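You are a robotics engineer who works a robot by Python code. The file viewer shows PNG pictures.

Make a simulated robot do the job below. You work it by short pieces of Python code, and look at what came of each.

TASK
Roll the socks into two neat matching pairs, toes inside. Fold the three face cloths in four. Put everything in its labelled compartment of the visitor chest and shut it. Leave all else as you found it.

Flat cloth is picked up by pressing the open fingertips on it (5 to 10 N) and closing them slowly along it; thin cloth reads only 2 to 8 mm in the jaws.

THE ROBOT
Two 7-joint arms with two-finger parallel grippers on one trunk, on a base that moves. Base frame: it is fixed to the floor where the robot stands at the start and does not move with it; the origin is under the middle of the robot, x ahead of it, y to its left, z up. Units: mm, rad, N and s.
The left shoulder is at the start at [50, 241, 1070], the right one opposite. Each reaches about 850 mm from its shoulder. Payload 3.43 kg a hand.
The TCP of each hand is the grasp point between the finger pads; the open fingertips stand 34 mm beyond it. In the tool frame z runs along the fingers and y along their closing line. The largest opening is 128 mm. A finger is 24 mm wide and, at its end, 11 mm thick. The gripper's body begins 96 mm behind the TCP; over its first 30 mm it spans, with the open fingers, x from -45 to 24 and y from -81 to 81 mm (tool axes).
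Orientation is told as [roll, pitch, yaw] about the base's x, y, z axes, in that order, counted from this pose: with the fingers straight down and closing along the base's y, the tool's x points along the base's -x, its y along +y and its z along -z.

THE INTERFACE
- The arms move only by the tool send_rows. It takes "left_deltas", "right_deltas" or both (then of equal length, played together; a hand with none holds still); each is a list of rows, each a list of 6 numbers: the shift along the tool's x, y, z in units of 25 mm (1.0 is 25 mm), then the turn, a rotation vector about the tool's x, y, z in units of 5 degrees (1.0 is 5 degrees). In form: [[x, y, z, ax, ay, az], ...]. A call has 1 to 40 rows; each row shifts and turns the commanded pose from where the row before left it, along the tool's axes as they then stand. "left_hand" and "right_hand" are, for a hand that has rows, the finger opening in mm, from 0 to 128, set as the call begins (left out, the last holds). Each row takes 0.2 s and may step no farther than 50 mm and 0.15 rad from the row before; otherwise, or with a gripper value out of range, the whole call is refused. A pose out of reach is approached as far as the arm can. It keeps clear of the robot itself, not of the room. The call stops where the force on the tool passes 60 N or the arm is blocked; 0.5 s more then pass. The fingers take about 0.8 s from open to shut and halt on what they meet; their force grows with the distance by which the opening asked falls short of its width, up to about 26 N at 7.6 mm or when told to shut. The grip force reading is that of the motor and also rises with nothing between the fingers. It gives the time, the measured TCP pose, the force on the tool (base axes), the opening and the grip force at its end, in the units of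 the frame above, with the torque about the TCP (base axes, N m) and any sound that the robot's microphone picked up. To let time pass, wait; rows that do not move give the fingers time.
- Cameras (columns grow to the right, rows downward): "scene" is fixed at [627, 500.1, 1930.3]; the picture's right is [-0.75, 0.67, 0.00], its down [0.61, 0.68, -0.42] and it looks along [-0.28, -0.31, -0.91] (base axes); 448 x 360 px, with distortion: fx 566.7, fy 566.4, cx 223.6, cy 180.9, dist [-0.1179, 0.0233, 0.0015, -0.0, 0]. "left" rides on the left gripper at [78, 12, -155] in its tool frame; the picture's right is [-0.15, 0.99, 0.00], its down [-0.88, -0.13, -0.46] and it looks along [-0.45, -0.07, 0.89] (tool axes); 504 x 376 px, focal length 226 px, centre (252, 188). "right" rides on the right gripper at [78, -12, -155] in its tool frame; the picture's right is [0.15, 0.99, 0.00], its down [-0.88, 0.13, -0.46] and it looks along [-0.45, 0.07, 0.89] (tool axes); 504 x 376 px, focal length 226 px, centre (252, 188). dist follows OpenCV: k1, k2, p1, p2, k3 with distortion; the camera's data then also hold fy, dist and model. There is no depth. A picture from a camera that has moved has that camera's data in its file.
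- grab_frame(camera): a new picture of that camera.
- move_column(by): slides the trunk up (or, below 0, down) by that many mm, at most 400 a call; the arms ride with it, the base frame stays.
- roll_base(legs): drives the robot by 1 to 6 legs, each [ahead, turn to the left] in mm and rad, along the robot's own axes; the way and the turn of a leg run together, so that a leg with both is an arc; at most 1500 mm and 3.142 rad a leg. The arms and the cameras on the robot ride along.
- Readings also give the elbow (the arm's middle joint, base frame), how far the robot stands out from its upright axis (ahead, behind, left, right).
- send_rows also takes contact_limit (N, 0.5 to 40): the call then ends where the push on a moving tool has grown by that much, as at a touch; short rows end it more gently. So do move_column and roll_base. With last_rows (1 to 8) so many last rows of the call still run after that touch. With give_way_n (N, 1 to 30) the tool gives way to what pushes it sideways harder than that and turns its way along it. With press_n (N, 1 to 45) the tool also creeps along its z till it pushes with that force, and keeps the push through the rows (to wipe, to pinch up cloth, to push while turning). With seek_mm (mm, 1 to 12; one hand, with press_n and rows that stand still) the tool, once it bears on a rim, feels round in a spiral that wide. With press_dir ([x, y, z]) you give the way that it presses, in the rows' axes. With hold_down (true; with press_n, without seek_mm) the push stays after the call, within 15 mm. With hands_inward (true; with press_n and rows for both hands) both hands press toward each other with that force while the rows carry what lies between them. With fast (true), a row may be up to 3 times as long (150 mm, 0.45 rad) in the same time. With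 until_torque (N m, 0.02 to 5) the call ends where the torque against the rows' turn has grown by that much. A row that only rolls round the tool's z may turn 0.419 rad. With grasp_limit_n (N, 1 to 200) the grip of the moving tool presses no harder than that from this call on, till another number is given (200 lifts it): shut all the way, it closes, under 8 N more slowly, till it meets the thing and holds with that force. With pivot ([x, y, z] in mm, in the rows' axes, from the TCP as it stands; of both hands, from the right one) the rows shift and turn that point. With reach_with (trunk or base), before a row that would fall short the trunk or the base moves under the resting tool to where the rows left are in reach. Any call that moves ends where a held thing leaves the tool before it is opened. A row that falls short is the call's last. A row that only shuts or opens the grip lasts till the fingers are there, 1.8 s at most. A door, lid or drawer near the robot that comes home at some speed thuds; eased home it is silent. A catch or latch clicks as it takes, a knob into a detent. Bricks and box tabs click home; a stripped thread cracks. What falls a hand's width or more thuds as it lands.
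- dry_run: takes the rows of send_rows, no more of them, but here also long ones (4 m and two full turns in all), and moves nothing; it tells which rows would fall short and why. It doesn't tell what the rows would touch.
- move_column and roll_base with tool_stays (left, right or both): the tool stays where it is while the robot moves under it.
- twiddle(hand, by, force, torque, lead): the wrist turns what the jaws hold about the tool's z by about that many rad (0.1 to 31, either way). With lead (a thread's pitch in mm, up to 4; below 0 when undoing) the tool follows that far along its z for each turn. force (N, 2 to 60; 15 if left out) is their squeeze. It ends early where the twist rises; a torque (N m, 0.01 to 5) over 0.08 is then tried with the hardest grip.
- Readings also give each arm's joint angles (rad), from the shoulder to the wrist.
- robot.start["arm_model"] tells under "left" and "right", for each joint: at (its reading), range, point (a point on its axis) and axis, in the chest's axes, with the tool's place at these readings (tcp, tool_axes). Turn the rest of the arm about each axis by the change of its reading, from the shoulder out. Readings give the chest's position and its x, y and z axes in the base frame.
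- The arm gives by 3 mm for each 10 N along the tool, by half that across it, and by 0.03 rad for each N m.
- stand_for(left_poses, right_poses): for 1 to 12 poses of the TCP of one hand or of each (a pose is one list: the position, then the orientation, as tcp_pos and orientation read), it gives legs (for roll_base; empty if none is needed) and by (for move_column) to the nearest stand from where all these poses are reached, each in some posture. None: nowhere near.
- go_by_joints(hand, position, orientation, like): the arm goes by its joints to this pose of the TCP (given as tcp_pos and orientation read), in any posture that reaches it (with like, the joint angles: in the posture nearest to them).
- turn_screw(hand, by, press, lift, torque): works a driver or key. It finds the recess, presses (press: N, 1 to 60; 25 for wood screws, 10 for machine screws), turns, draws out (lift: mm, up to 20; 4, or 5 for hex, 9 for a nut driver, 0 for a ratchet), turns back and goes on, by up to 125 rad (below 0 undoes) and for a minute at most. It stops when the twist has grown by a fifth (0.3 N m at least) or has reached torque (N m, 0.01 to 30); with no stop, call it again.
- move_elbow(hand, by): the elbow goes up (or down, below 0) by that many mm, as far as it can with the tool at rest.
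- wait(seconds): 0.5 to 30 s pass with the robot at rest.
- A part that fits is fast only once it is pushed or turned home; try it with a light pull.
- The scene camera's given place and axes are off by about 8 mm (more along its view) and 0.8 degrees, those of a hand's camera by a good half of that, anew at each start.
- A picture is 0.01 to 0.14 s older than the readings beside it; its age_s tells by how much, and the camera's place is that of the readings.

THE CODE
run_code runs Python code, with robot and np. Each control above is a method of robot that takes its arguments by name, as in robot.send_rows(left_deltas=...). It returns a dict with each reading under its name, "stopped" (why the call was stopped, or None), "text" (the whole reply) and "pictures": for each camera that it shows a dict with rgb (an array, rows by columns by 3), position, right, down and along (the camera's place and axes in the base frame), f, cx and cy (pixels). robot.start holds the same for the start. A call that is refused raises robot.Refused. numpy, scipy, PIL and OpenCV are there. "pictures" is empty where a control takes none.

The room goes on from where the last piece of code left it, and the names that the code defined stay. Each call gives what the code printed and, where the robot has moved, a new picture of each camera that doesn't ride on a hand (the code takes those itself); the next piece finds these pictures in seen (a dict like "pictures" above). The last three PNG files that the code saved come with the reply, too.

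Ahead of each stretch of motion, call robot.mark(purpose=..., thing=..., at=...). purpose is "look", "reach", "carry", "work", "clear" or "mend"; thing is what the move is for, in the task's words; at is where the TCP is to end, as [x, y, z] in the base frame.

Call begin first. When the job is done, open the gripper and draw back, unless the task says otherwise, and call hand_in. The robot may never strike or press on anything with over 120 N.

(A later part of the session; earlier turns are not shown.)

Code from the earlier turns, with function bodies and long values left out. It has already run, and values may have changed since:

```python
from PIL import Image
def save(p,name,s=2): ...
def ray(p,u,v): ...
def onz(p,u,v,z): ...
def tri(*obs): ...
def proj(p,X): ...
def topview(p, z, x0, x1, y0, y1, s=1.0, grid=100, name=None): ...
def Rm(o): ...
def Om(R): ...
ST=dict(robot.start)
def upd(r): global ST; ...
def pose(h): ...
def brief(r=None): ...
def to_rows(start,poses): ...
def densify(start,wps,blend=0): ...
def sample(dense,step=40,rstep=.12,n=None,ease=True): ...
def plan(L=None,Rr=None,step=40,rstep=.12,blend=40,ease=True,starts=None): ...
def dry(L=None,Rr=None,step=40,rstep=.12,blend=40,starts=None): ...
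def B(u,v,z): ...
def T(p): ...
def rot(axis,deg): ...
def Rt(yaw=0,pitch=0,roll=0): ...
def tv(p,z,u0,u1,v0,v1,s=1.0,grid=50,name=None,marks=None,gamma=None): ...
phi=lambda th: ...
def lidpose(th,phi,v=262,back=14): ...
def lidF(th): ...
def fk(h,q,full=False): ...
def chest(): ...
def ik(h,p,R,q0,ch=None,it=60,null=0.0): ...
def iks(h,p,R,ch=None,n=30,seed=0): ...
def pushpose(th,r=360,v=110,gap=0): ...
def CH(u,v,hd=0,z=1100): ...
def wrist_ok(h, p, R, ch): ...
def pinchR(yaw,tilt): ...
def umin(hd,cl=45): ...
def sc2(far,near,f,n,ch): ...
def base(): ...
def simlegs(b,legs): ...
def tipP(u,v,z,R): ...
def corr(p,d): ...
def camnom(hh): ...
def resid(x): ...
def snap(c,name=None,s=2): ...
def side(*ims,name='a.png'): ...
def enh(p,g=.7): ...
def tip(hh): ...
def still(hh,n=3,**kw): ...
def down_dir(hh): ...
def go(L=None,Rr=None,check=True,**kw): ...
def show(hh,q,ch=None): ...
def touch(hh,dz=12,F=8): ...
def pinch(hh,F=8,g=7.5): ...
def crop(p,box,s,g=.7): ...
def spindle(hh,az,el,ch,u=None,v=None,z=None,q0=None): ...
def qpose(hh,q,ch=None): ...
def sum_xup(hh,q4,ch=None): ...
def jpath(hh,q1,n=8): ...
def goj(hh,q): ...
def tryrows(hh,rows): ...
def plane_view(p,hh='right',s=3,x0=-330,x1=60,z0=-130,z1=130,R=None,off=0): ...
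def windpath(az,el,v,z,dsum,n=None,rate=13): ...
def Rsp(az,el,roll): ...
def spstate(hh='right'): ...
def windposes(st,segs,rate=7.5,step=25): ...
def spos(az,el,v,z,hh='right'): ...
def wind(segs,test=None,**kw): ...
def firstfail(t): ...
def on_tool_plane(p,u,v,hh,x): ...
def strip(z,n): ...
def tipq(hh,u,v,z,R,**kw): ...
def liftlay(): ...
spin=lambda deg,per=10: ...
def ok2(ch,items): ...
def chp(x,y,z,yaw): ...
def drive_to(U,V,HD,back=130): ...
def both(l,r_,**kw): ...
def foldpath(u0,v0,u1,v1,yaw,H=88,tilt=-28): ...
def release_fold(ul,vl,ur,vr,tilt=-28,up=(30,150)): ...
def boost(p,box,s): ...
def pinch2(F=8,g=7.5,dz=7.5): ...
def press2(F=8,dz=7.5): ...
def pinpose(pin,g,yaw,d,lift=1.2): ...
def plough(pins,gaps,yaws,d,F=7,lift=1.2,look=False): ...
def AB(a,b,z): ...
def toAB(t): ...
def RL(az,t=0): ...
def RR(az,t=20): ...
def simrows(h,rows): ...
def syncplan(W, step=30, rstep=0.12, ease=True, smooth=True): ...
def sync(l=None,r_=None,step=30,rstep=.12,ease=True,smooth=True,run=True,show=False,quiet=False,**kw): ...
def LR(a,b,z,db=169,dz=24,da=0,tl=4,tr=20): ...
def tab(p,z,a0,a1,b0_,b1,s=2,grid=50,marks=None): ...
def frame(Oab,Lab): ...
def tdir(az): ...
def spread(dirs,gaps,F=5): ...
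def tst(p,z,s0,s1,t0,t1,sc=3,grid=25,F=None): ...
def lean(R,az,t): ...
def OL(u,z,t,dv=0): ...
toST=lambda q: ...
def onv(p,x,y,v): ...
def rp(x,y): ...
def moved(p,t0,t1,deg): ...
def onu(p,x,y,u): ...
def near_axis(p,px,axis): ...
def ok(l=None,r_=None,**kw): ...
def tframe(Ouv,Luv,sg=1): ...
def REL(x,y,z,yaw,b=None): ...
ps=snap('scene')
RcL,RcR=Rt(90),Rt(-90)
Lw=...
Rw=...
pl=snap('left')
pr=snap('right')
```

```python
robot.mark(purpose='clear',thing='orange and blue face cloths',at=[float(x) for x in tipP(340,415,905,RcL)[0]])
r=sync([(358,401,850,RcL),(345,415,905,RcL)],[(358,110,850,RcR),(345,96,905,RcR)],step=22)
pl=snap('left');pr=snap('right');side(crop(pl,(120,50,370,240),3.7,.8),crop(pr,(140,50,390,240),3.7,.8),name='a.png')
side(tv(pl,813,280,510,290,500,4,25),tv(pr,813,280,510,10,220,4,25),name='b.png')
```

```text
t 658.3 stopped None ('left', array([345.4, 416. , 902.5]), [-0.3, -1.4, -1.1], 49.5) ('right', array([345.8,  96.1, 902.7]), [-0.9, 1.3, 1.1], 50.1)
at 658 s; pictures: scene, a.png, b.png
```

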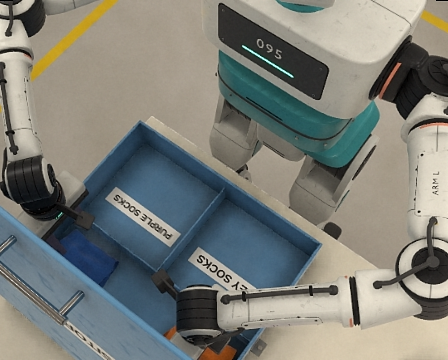

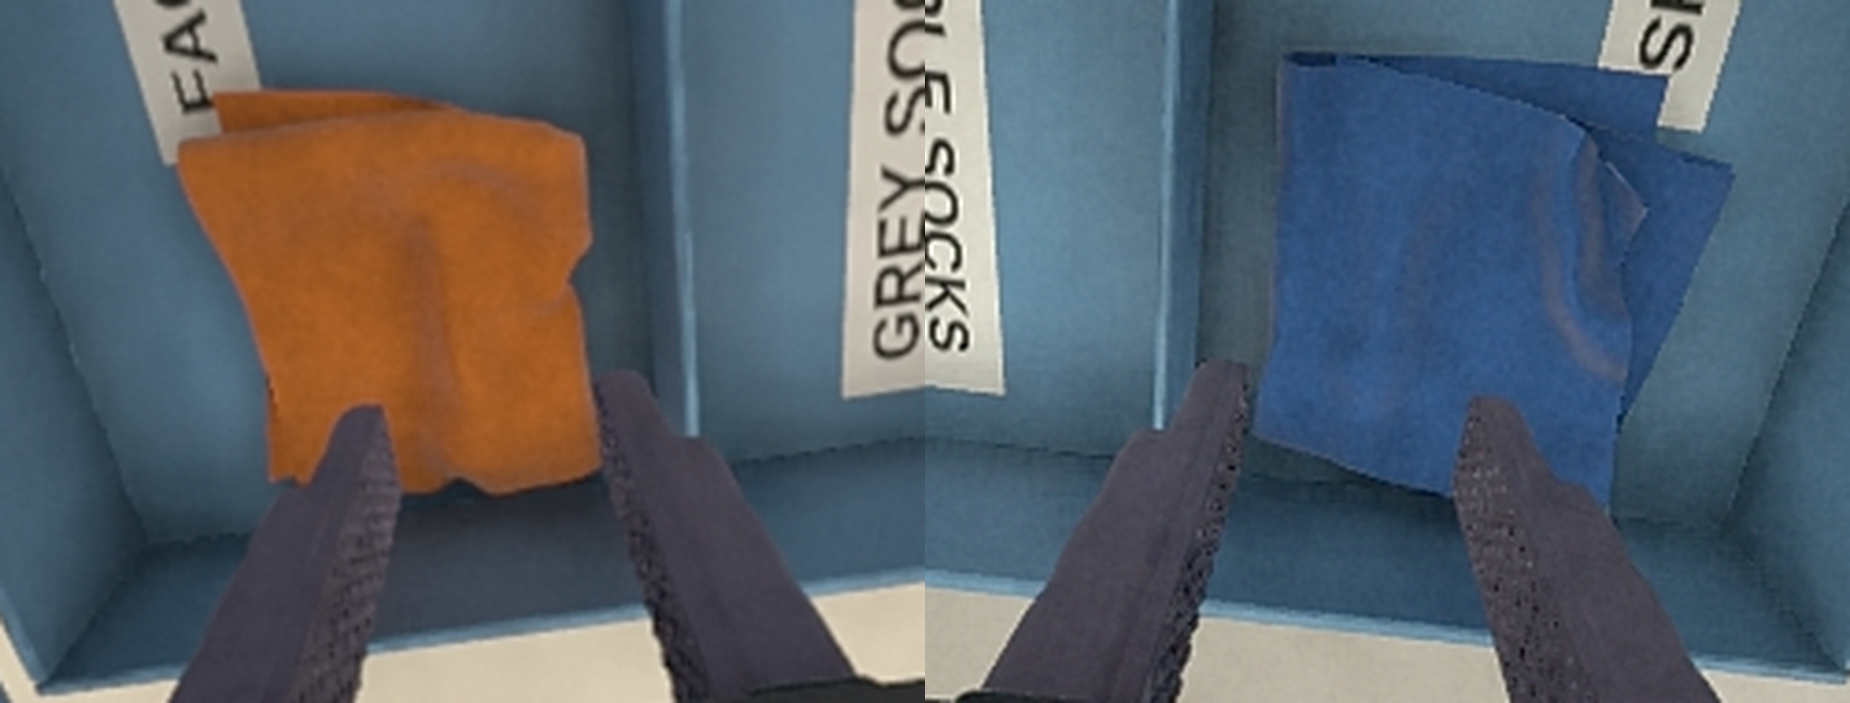

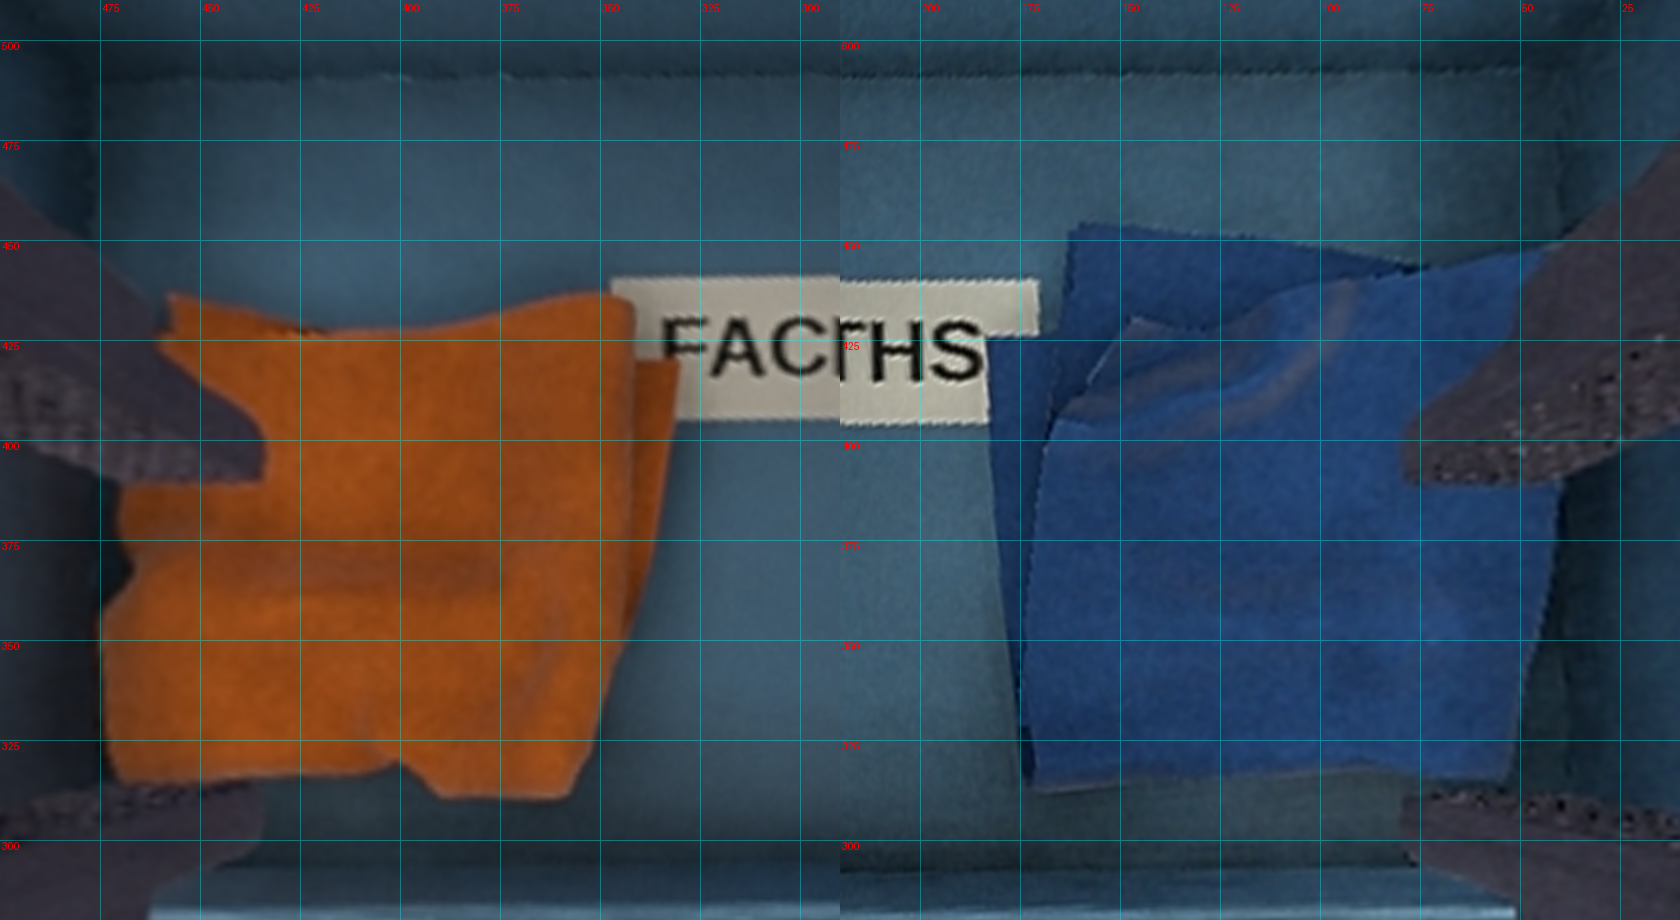

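```python
Rgy=Rt(62)
Lw=[(300,440,975,Rt(88)),(215,620,995,Rt(75)),(172,800,965,Rgy)];Rw=[(300,92,970,RcR),(230,85,1010,RcR),(190,85,1020,Rt(-92))]
print(ok(Lw,Rw,step=38))
robot.mark(purpose='reach',thing='grey socks',at=[float(x) for x in tipP(172,800,808,Rgy)[0]])
r=sync(Lw,Rw,step=38,left_hand=125,right_hand=110)
pl=snap('left');pl_g1=pl
side(crop(pl,(130,30,380,240),4,.9),tv(pl,825,60,290,690,920,3.6,25),name='a.png')
```

```text
OK
t 661.8 stopped None ('left', array([172.3, 799.4, 965.5]), [0.2, -0.9, 0.4], 124.8) ('right', array([ 189.8,   84.9, 1019.7]), [-0.1, 0.0, 0.3], 109.8)
at 662 s; pictures: scene, a.png
```

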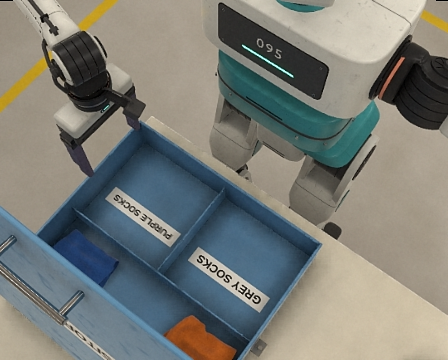

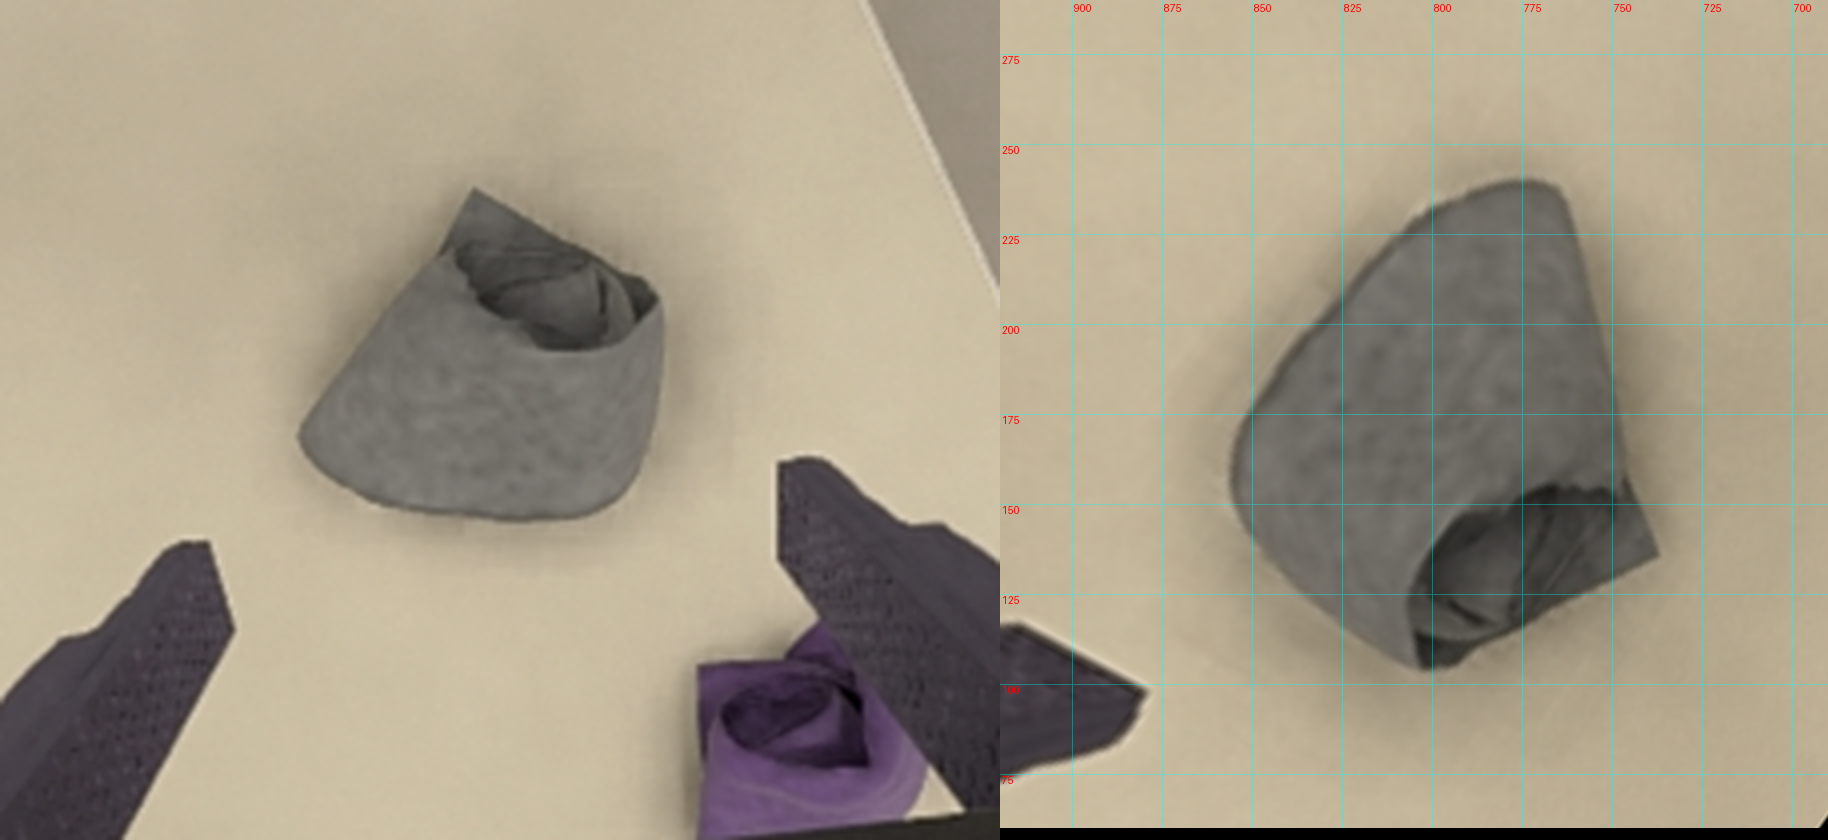

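```python
Rgy=Rt(29)
r=sync([(163,793,915,Rt(38)),(160,791,875,Rgy)],None,step=25,rstep=.13)
pl=snap('left');pl_g2=pl
mk=[np.array([160,791])+d*np.array([np.cos(np.radians(119)),np.sin(np.radians(119))]) for d in(-62,0,62)]
side(crop(pl,(110,30,400,240),3.5,.9),tv(pl,820,60,290,690,920,3.6,25,marks=mk),name='a.png')
```

```text
t 663.5 stopped None ('left', array([159.7, 791.4, 874.7]), [-1.3, 0.6, 1.9], 124.8)
at 664 s; pictures: scene, a.png
```

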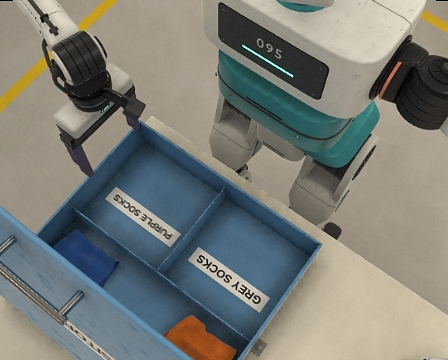

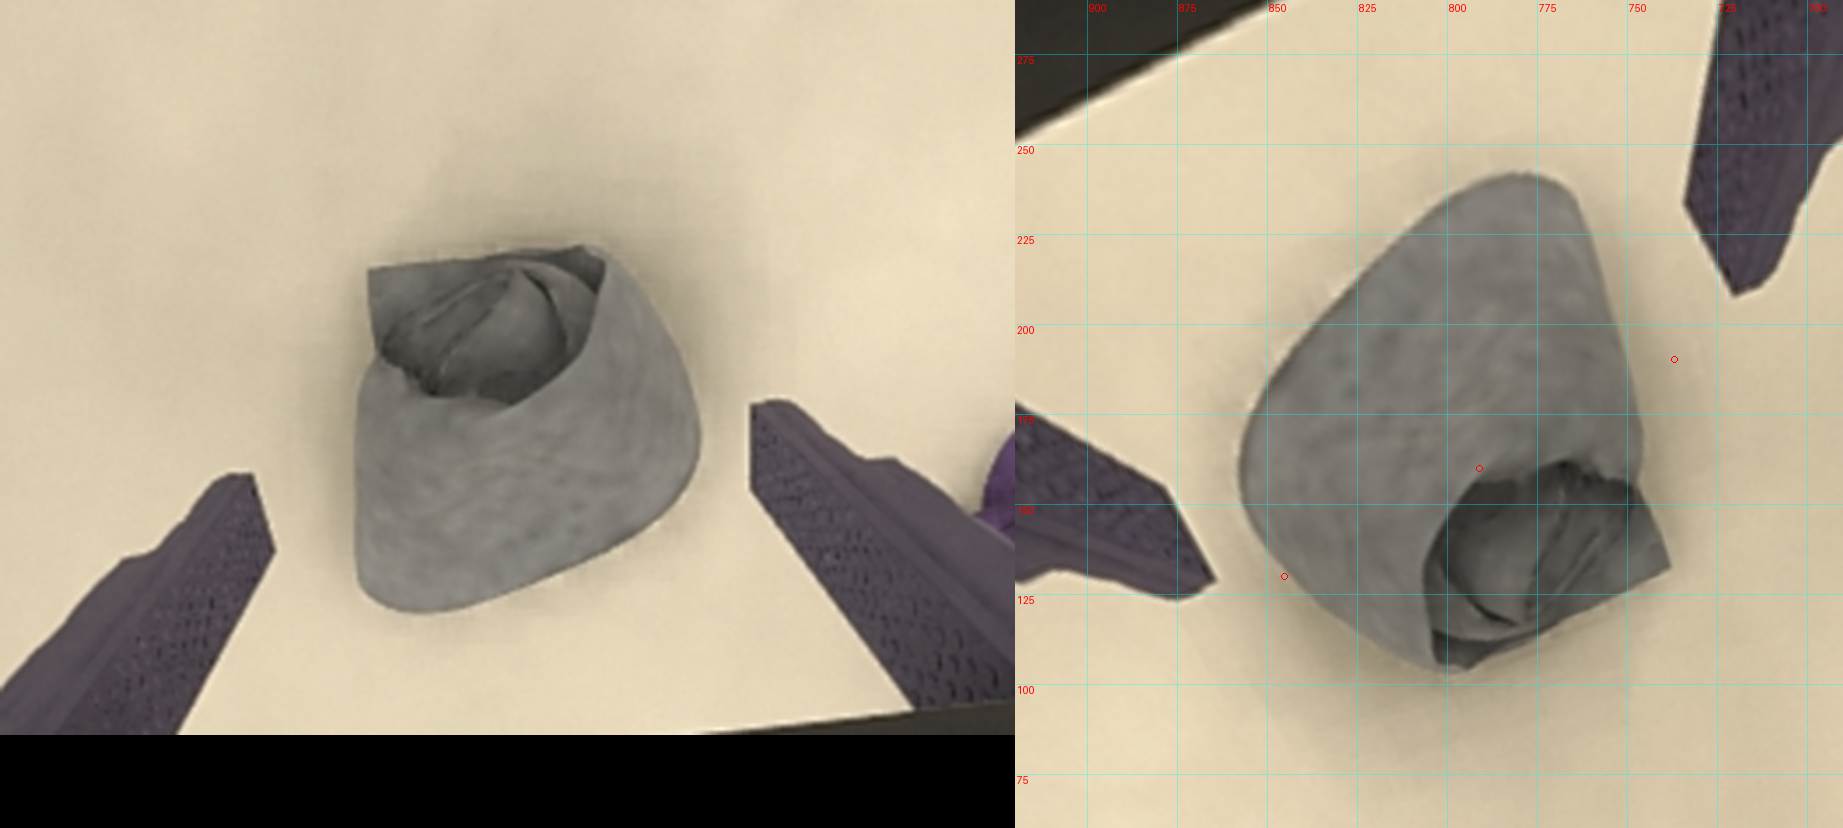

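```python
import inspect
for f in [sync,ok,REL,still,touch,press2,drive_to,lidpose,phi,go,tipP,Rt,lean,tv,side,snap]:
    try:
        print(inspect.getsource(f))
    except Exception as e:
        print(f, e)
print(tip('left'),tip('right'),base())
p=snap('left')
print(type(p))
```

```text
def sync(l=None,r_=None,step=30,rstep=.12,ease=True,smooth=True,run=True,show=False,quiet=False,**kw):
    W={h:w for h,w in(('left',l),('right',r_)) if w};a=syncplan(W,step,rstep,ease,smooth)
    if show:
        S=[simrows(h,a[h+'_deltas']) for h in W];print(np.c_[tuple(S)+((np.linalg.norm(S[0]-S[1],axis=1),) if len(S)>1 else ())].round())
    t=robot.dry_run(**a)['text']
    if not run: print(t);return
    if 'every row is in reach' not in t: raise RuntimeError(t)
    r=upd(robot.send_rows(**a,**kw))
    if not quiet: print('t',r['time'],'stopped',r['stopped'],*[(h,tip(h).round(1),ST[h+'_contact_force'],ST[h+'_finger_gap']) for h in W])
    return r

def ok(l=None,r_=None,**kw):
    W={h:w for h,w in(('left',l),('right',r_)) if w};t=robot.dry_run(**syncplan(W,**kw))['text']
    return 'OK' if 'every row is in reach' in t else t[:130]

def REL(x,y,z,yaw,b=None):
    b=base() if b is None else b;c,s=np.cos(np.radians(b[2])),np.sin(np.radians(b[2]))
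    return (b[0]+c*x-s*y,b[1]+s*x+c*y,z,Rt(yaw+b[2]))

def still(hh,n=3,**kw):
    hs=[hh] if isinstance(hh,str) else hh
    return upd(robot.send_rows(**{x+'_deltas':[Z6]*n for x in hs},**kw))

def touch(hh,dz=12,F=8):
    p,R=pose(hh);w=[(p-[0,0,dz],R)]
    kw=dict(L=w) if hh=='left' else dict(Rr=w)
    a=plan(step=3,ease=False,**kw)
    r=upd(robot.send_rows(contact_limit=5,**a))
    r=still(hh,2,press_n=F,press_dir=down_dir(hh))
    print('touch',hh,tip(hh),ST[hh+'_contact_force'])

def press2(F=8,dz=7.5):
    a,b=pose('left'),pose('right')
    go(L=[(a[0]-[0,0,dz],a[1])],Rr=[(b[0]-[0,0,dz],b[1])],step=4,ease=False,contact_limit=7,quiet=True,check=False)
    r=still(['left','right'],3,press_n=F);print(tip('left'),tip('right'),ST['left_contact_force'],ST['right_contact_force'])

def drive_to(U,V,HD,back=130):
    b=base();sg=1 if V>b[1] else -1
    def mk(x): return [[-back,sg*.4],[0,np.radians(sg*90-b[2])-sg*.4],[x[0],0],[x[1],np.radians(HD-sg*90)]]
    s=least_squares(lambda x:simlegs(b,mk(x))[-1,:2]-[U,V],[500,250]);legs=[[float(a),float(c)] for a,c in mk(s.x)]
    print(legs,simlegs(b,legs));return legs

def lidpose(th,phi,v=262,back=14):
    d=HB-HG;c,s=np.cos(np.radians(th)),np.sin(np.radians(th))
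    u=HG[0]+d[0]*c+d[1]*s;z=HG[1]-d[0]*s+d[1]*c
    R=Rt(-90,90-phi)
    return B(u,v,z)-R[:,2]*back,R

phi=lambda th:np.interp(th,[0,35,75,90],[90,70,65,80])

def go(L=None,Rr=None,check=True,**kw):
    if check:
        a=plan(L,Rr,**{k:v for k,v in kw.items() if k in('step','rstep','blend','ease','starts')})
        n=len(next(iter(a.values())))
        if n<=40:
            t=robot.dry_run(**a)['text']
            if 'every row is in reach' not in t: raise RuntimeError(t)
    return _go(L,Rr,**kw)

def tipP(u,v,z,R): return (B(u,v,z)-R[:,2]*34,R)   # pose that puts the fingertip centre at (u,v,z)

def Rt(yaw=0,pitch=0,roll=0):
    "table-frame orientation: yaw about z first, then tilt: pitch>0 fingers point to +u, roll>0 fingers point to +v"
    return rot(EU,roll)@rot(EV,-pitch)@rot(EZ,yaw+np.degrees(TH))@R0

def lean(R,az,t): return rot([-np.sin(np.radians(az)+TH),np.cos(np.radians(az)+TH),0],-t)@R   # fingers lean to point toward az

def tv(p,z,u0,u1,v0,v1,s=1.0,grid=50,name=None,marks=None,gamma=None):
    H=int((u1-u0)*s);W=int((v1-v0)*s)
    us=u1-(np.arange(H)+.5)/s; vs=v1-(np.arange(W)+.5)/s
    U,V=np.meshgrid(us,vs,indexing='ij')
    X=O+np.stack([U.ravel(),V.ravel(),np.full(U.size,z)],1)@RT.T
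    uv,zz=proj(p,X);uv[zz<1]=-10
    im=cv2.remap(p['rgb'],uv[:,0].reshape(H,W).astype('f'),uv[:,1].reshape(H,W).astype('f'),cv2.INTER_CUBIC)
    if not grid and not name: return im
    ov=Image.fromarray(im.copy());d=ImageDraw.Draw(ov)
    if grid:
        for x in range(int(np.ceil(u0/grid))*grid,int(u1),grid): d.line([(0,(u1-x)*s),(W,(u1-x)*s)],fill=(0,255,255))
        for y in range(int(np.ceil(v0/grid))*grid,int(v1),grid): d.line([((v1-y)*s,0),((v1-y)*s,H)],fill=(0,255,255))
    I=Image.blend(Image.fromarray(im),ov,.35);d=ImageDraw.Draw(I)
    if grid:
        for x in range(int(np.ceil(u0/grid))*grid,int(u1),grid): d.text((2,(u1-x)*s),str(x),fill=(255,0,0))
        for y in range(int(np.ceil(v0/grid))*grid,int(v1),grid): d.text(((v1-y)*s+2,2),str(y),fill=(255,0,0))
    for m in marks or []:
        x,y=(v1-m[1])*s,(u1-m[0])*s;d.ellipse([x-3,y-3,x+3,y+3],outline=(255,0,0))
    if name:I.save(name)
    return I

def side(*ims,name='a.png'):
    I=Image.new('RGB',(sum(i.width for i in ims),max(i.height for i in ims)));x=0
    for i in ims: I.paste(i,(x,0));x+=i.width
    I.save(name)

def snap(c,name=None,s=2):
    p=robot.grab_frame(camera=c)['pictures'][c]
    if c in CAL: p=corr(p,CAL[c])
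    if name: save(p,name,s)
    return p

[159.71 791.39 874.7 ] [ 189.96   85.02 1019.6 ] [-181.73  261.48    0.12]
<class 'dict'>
at 664 s; pictures: none, as the robot has not moved
```

```python
p=snap('left')
Rgy=Rt(29)
c=np.array([157,796]);d=np.array([np.cos(np.radians(119)),np.sin(np.radians(119))])
mk=[c,c+d*62,c-d*62]
side(Image.fromarray(p['rgb']).resize((756,564)),tv(p,825,30,300,660,930,2,marks=mk))
```

```text
at 664 s; pictures: a.png
```

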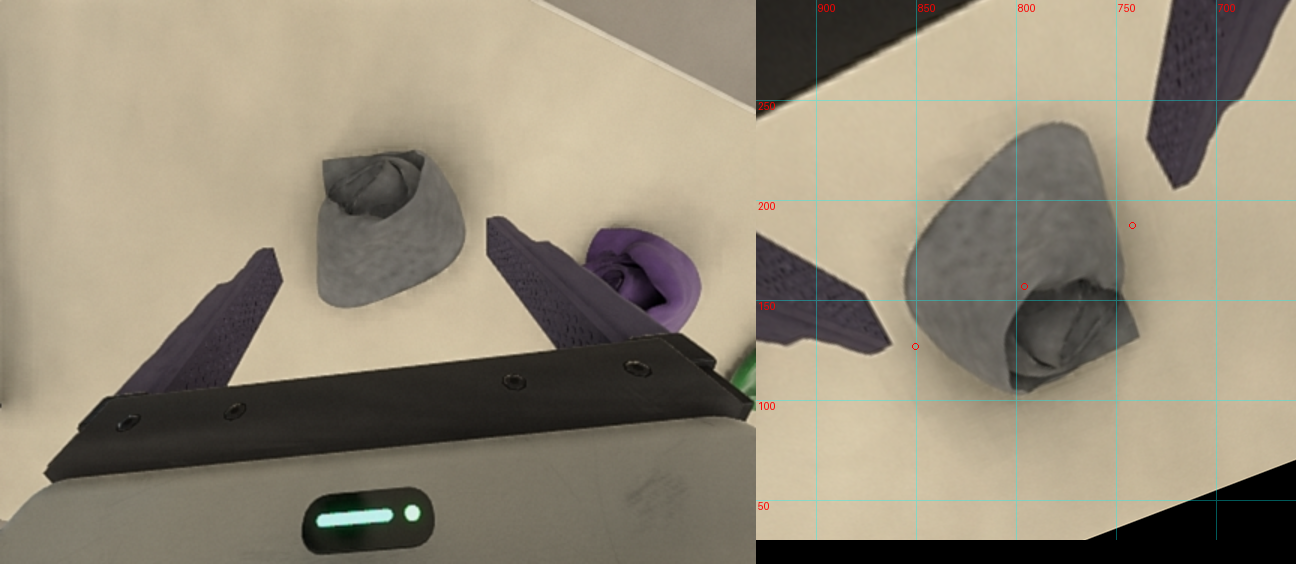

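```python
robot.mark(purpose='reach',thing='grey socks',at=list(tipP(158,796,804.5,Rgy)[0]))
sync(l=[(158,796,850,Rgy),(158,796,804.5,Rgy)],step=15,left_hand=128,contact_limit=8)
p=snap('left');Image.fromarray(p['rgb']).resize((1008,752)).save('a.png')
```

```text
t 666.8 stopped None ('left', array([158.2, 796. , 804.9]), [0.3, 0.8, 3.1], 127.8)
at 667 s; pictures: scene, a.png
```

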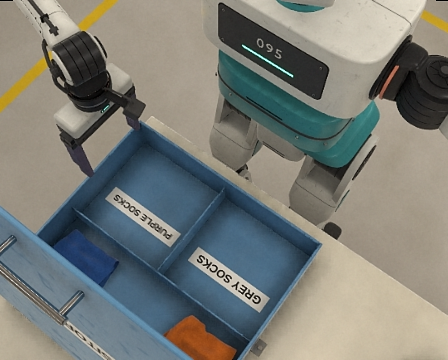

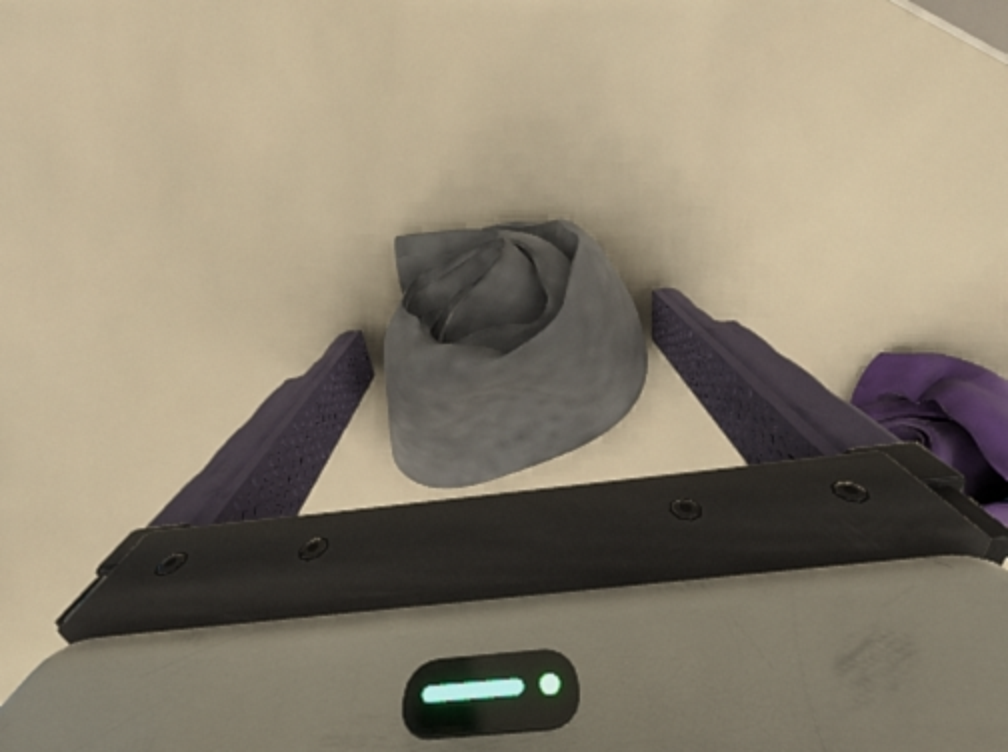

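```python
r=still('left',4,left_hand=58)
print(ST['left_finger_gap'],ST.get('left_grip_force'),[k for k in ST if 'left' in k])
p=snap('left');Image.fromarray(p['rgb']).resize((1008,752)).save('a.png')
```

```text
57.0 None ['left_tcp_pos', 'left_orientation', 'left_contact_force', 'left_wrist_torque', 'left_finger_gap', 'left_gripper_force', 'left_joint angles', 'left_elbow', 'trunk travel left (down, up)', "left joints allow a turn about the tool's z of", 'left_mean force', 'left hand out of reach, approached as far as the arm can', 'stopped in row 5 (left hand)', 'stopped in row 4 (left hand)']
at 669 s; pictures: scene, a.png
```

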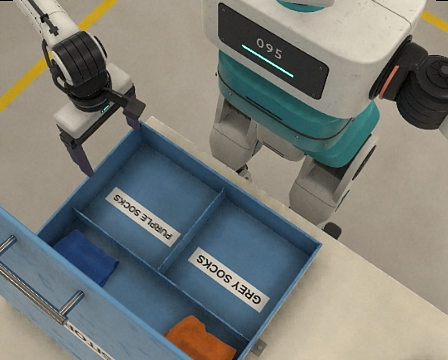

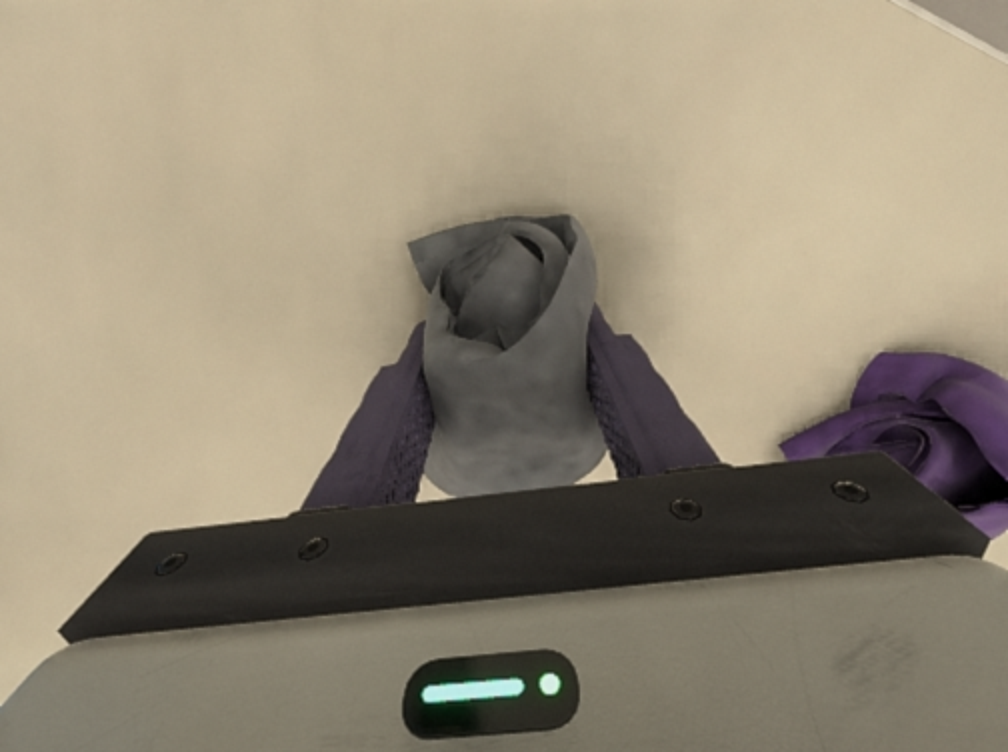

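```python
print(ST['left_gripper_force'])
r=still('left',3,left_hand=40)
print(ST['left_finger_gap'],ST['left_gripper_force'])
p=snap('left');Image.fromarray(p['rgb']).resize((1008,752)).save('a.png')
```

```text
1.0
38.4 2.7
at 671 s; pictures: scene, a.png
```

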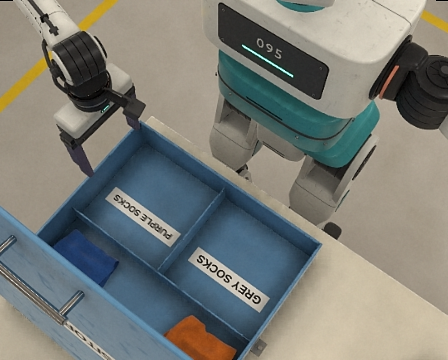

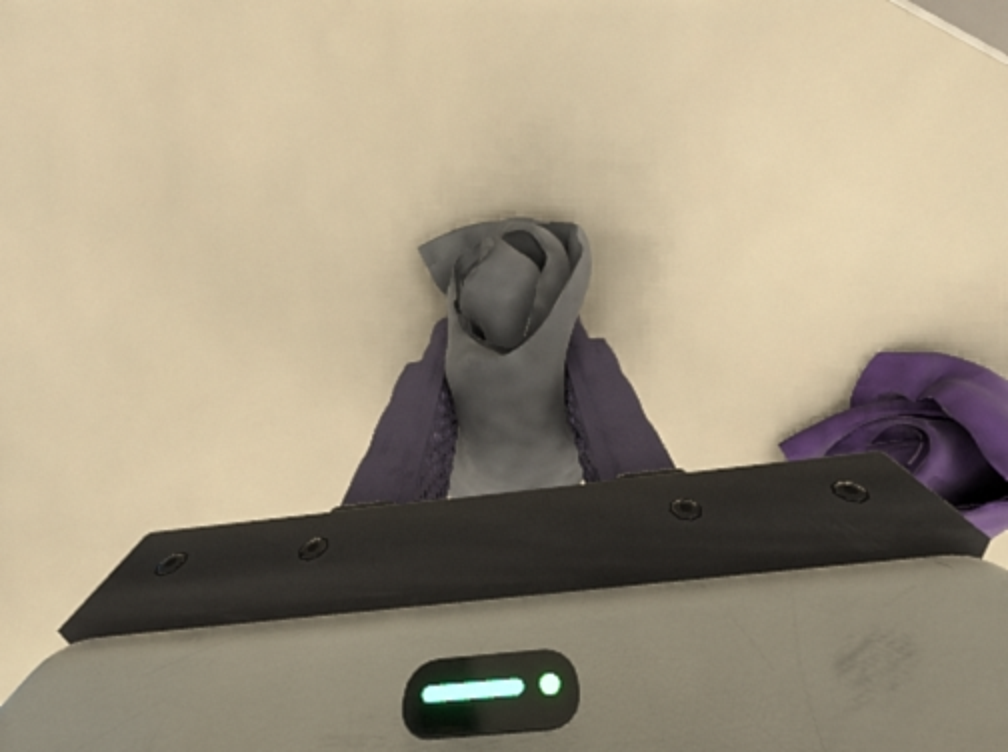

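```python
robot.mark(purpose='carry',thing='grey socks',at=list(tipP(178,370,812,Rt(0))[0]))
sync(l=[(158,796,830,Rgy),(160,785,900,Rt(26))],step=15,left_hand=35)
print(ST['left_gripper_force'])
p=snap('left');q=snap('right')
side(Image.fromarray(p['rgb']).resize((756,564)),Image.fromarray(q['rgb']).resize((756,564)))
```

```text
t 672.9 stopped None ('left', array([159.9, 784.8, 900. ]), [-0.7, 0.3, 0.1], 35.4)
3.0
at 673 s; pictures: scene, a.png
```

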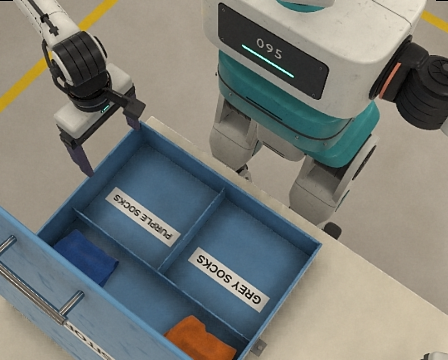

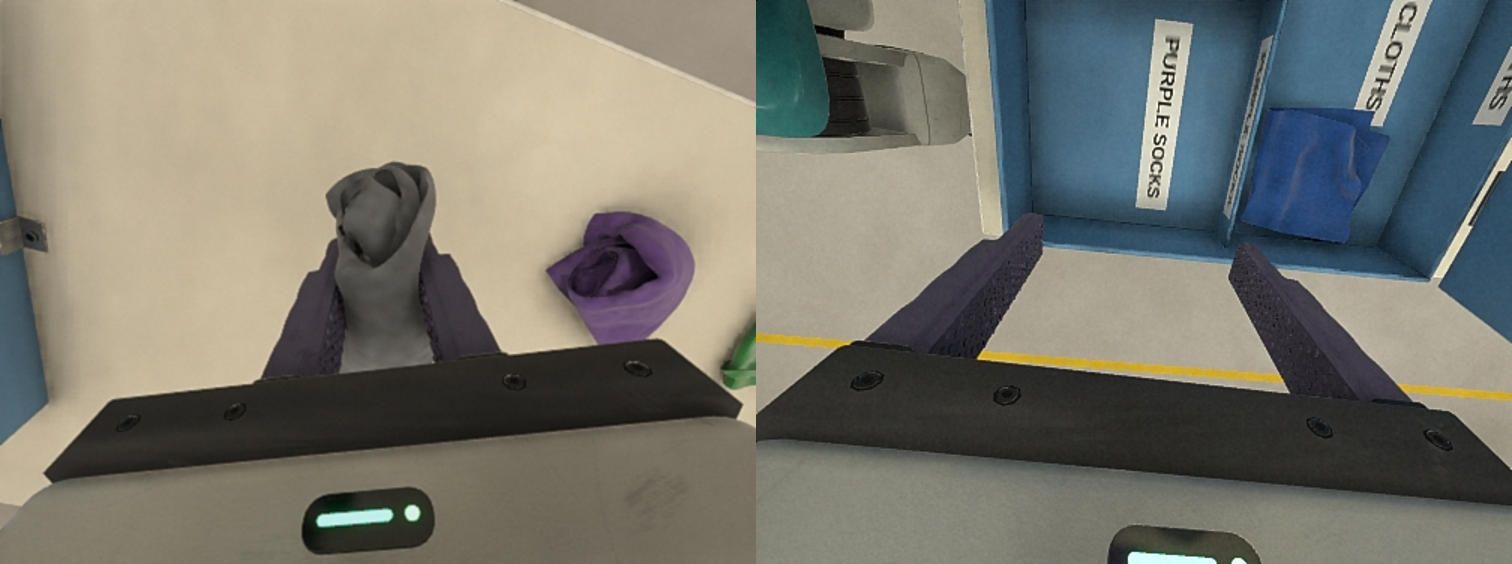

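```python
sync(l=[(170,690,965,Rt(19)),(178,500,985,Rt(6)),(180,375,965,Rt(0)),(180,355,905,Rt(0))],step=30)
p=snap('left');q=snap('right');s=snap('scene')
side(Image.fromarray(p['rgb']).resize((756,564)),Image.fromarray(s['rgb'][120:360,130:400]).resize((675,600),Image.BICUBIC))
```

```text
t 676.1 stopped stopped in row 14 (left hand): the held thing left the tool; the commanded pose is now the measured one ('left', array([179.2, 432.5, 979.3]), [0.6, 1.3, 0.7], 35.1)
at 676 s; pictures: scene, a.png
```

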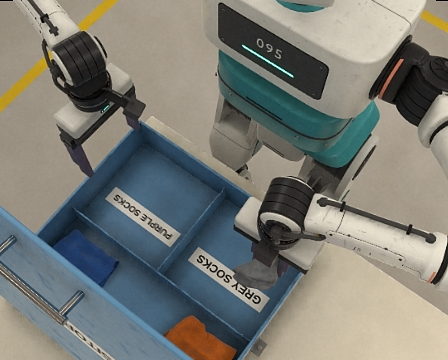

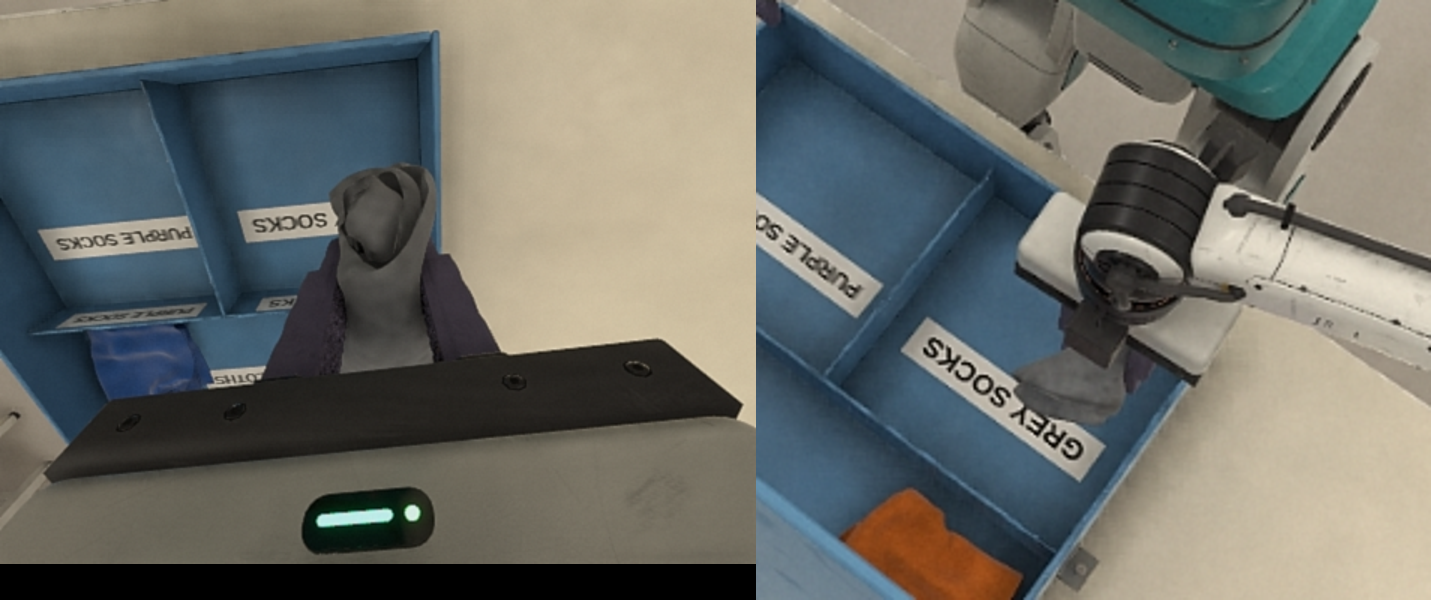

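```python
robot.mark(purpose='carry',thing='grey socks',at=list(tipP(170,368,811,Rt(0))[0]))
sync(l=[(174,372,935,Rt(0)),(170,358,860,Rt(0)),(170,362,828,Rt(0))],step=22)
sync(l=[(170,368,810.5,Rt(0))],step=6,contact_limit=7)
p=snap('left');s=snap('scene')
side(Image.fromarray(p['rgb']).resize((756,564)),Image.fromarray(s['rgb'][120:360,130:400]).resize((675,600),Image.BICUBIC))
```

```text
t 678.7 stopped None ('left', array([169.8, 362.5, 827.5]), [-0.3, 0.3, 1.6], 35.1)
t 680.1 stopped None ('left', array([170. , 367.8, 811.5]), [-0.1, 0.8, 4.1], 35.1)
at 680 s; pictures: scene, a.png
```

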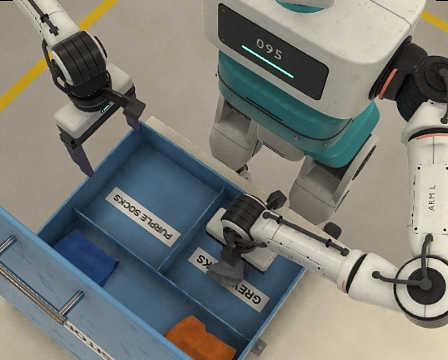

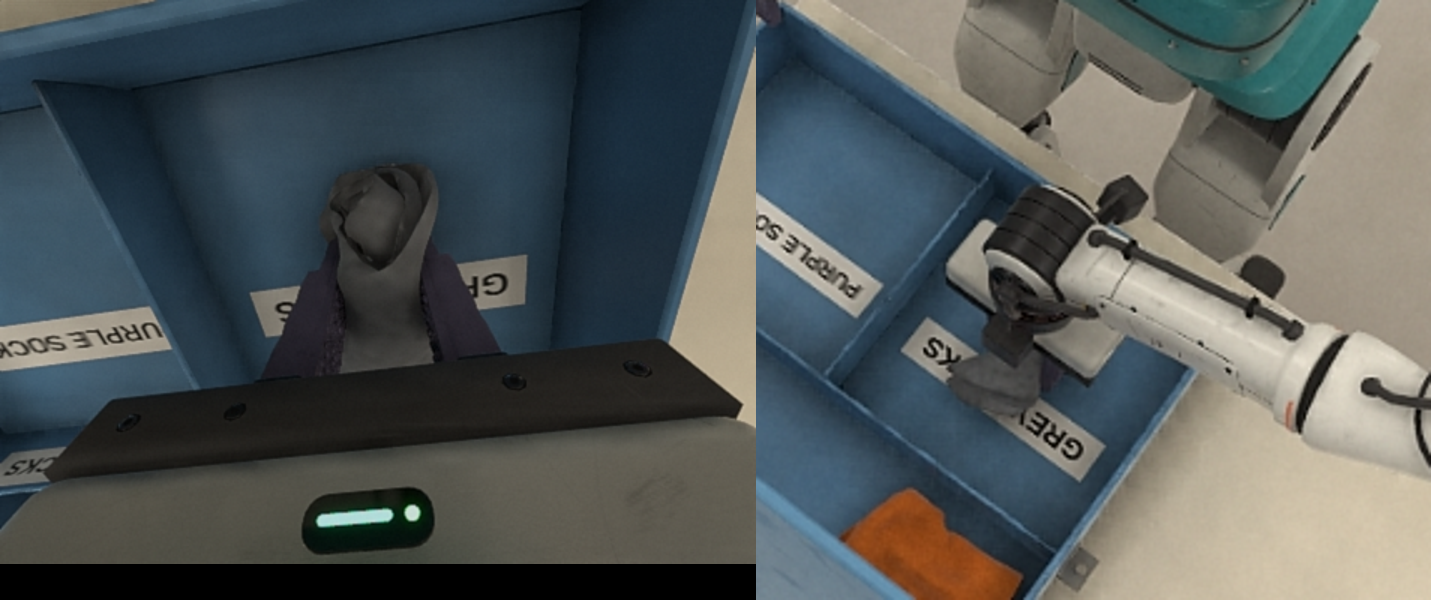

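```python
robot.mark(purpose='clear',thing='grey socks',at=list(tipP(170,380,1020,Rt(0))[0]))
still('left',1,left_hand=65)
still('left',2,left_hand=120)
p0=snap('left')
sync(l=[(170,368,850,Rt(0)),(170,370,930,Rt(0))],step=22)
p=snap('left');s=snap('scene')
side(Image.fromarray(p0['rgb']).resize((756,564)),Image.fromarray(p['rgb']).resize((756,564)))
```

```text
t 684.0 stopped None ('left', array([169.5, 369.7, 930.8]), [0.7, 0.7, 0.1], 119.7)
at 684 s; pictures: scene, a.png
```

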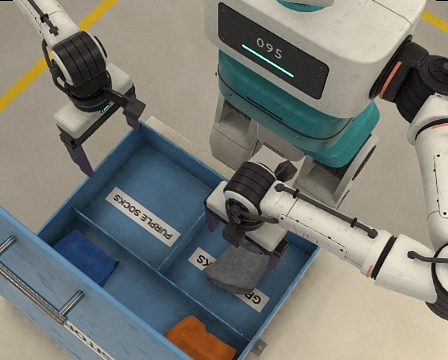

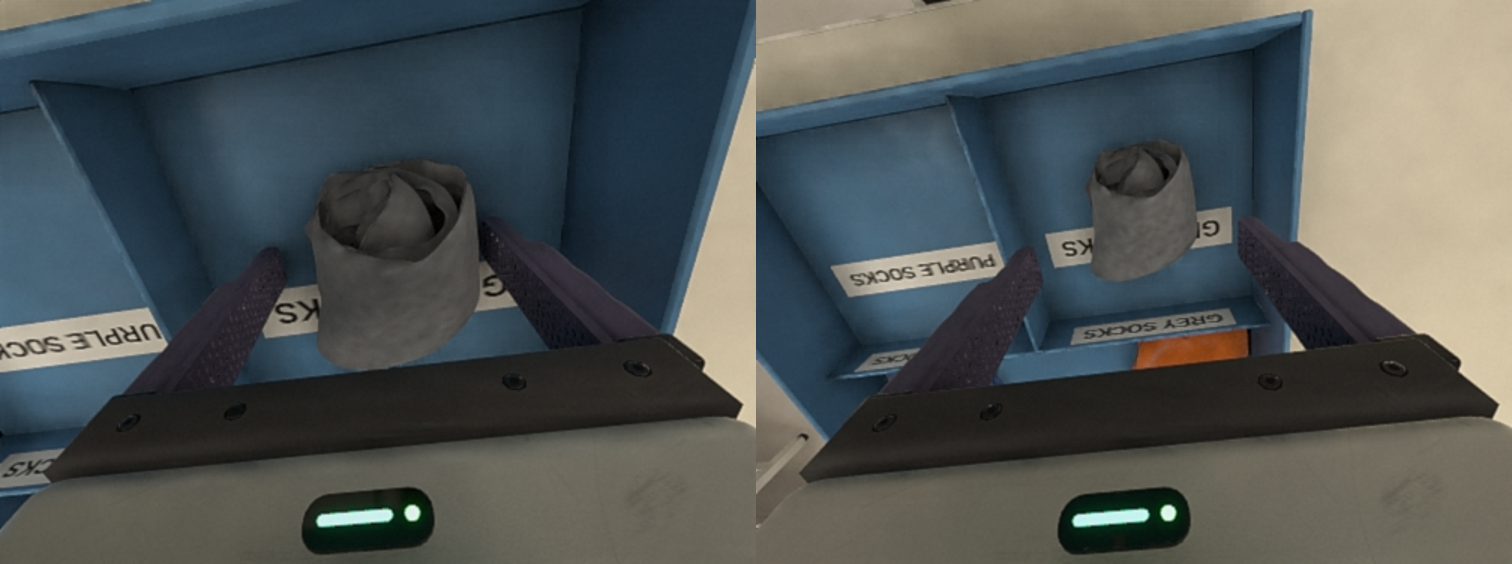

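```python
w=REL(330,160,1020,-14)
robot.mark(purpose='clear',thing='grey socks',at=list(tipP(*w)[0]))
sync(l=[(165,385,985,Rt(-5)),w],left_hand=50)
legs=drive_to(-190,1130,0,back=190)
robot.mark(purpose='reach',thing='green face cloth and purple socks',at=list(B(150,1230,1050)))
r=upd(robot.roll_base(legs=legs));print(r['stopped'],base(),tip('left'),tip('right'))
pl=snap('left');pr=snap('right')
side(Image.fromarray(pl['rgb']).resize((756,564)),Image.fromarray(pr['rgb']).resize((756,564)))
side(tv(pl,812,20,300,1100,1380,2.2),tv(pr,825,20,300,880,1160,2.2),name='b.png')
```

```text
t 685.5 stopped None ('left', array([ 147.3,  422.1, 1019.8]), [1.8, -0.2, 0.8], 49.5)
[[-190.0, 0.4], [0.0, 1.1687401770959416], [729.7634232667142, 0.0], [277.4490723250971, -1.5707963267948966]] [[-366.63  223.61   23.04]
 [-366.63  223.61   90.  ]
 [-366.63  953.37   90.  ]
 [-190.   1130.     -0.  ]]
None [-194.48 1122.43    0.17] [ 135.05 1284.68 1019.4 ] [ 177.15  947.11 1019.6 ]
at 697 s; pictures: scene, a.png, b.png
```

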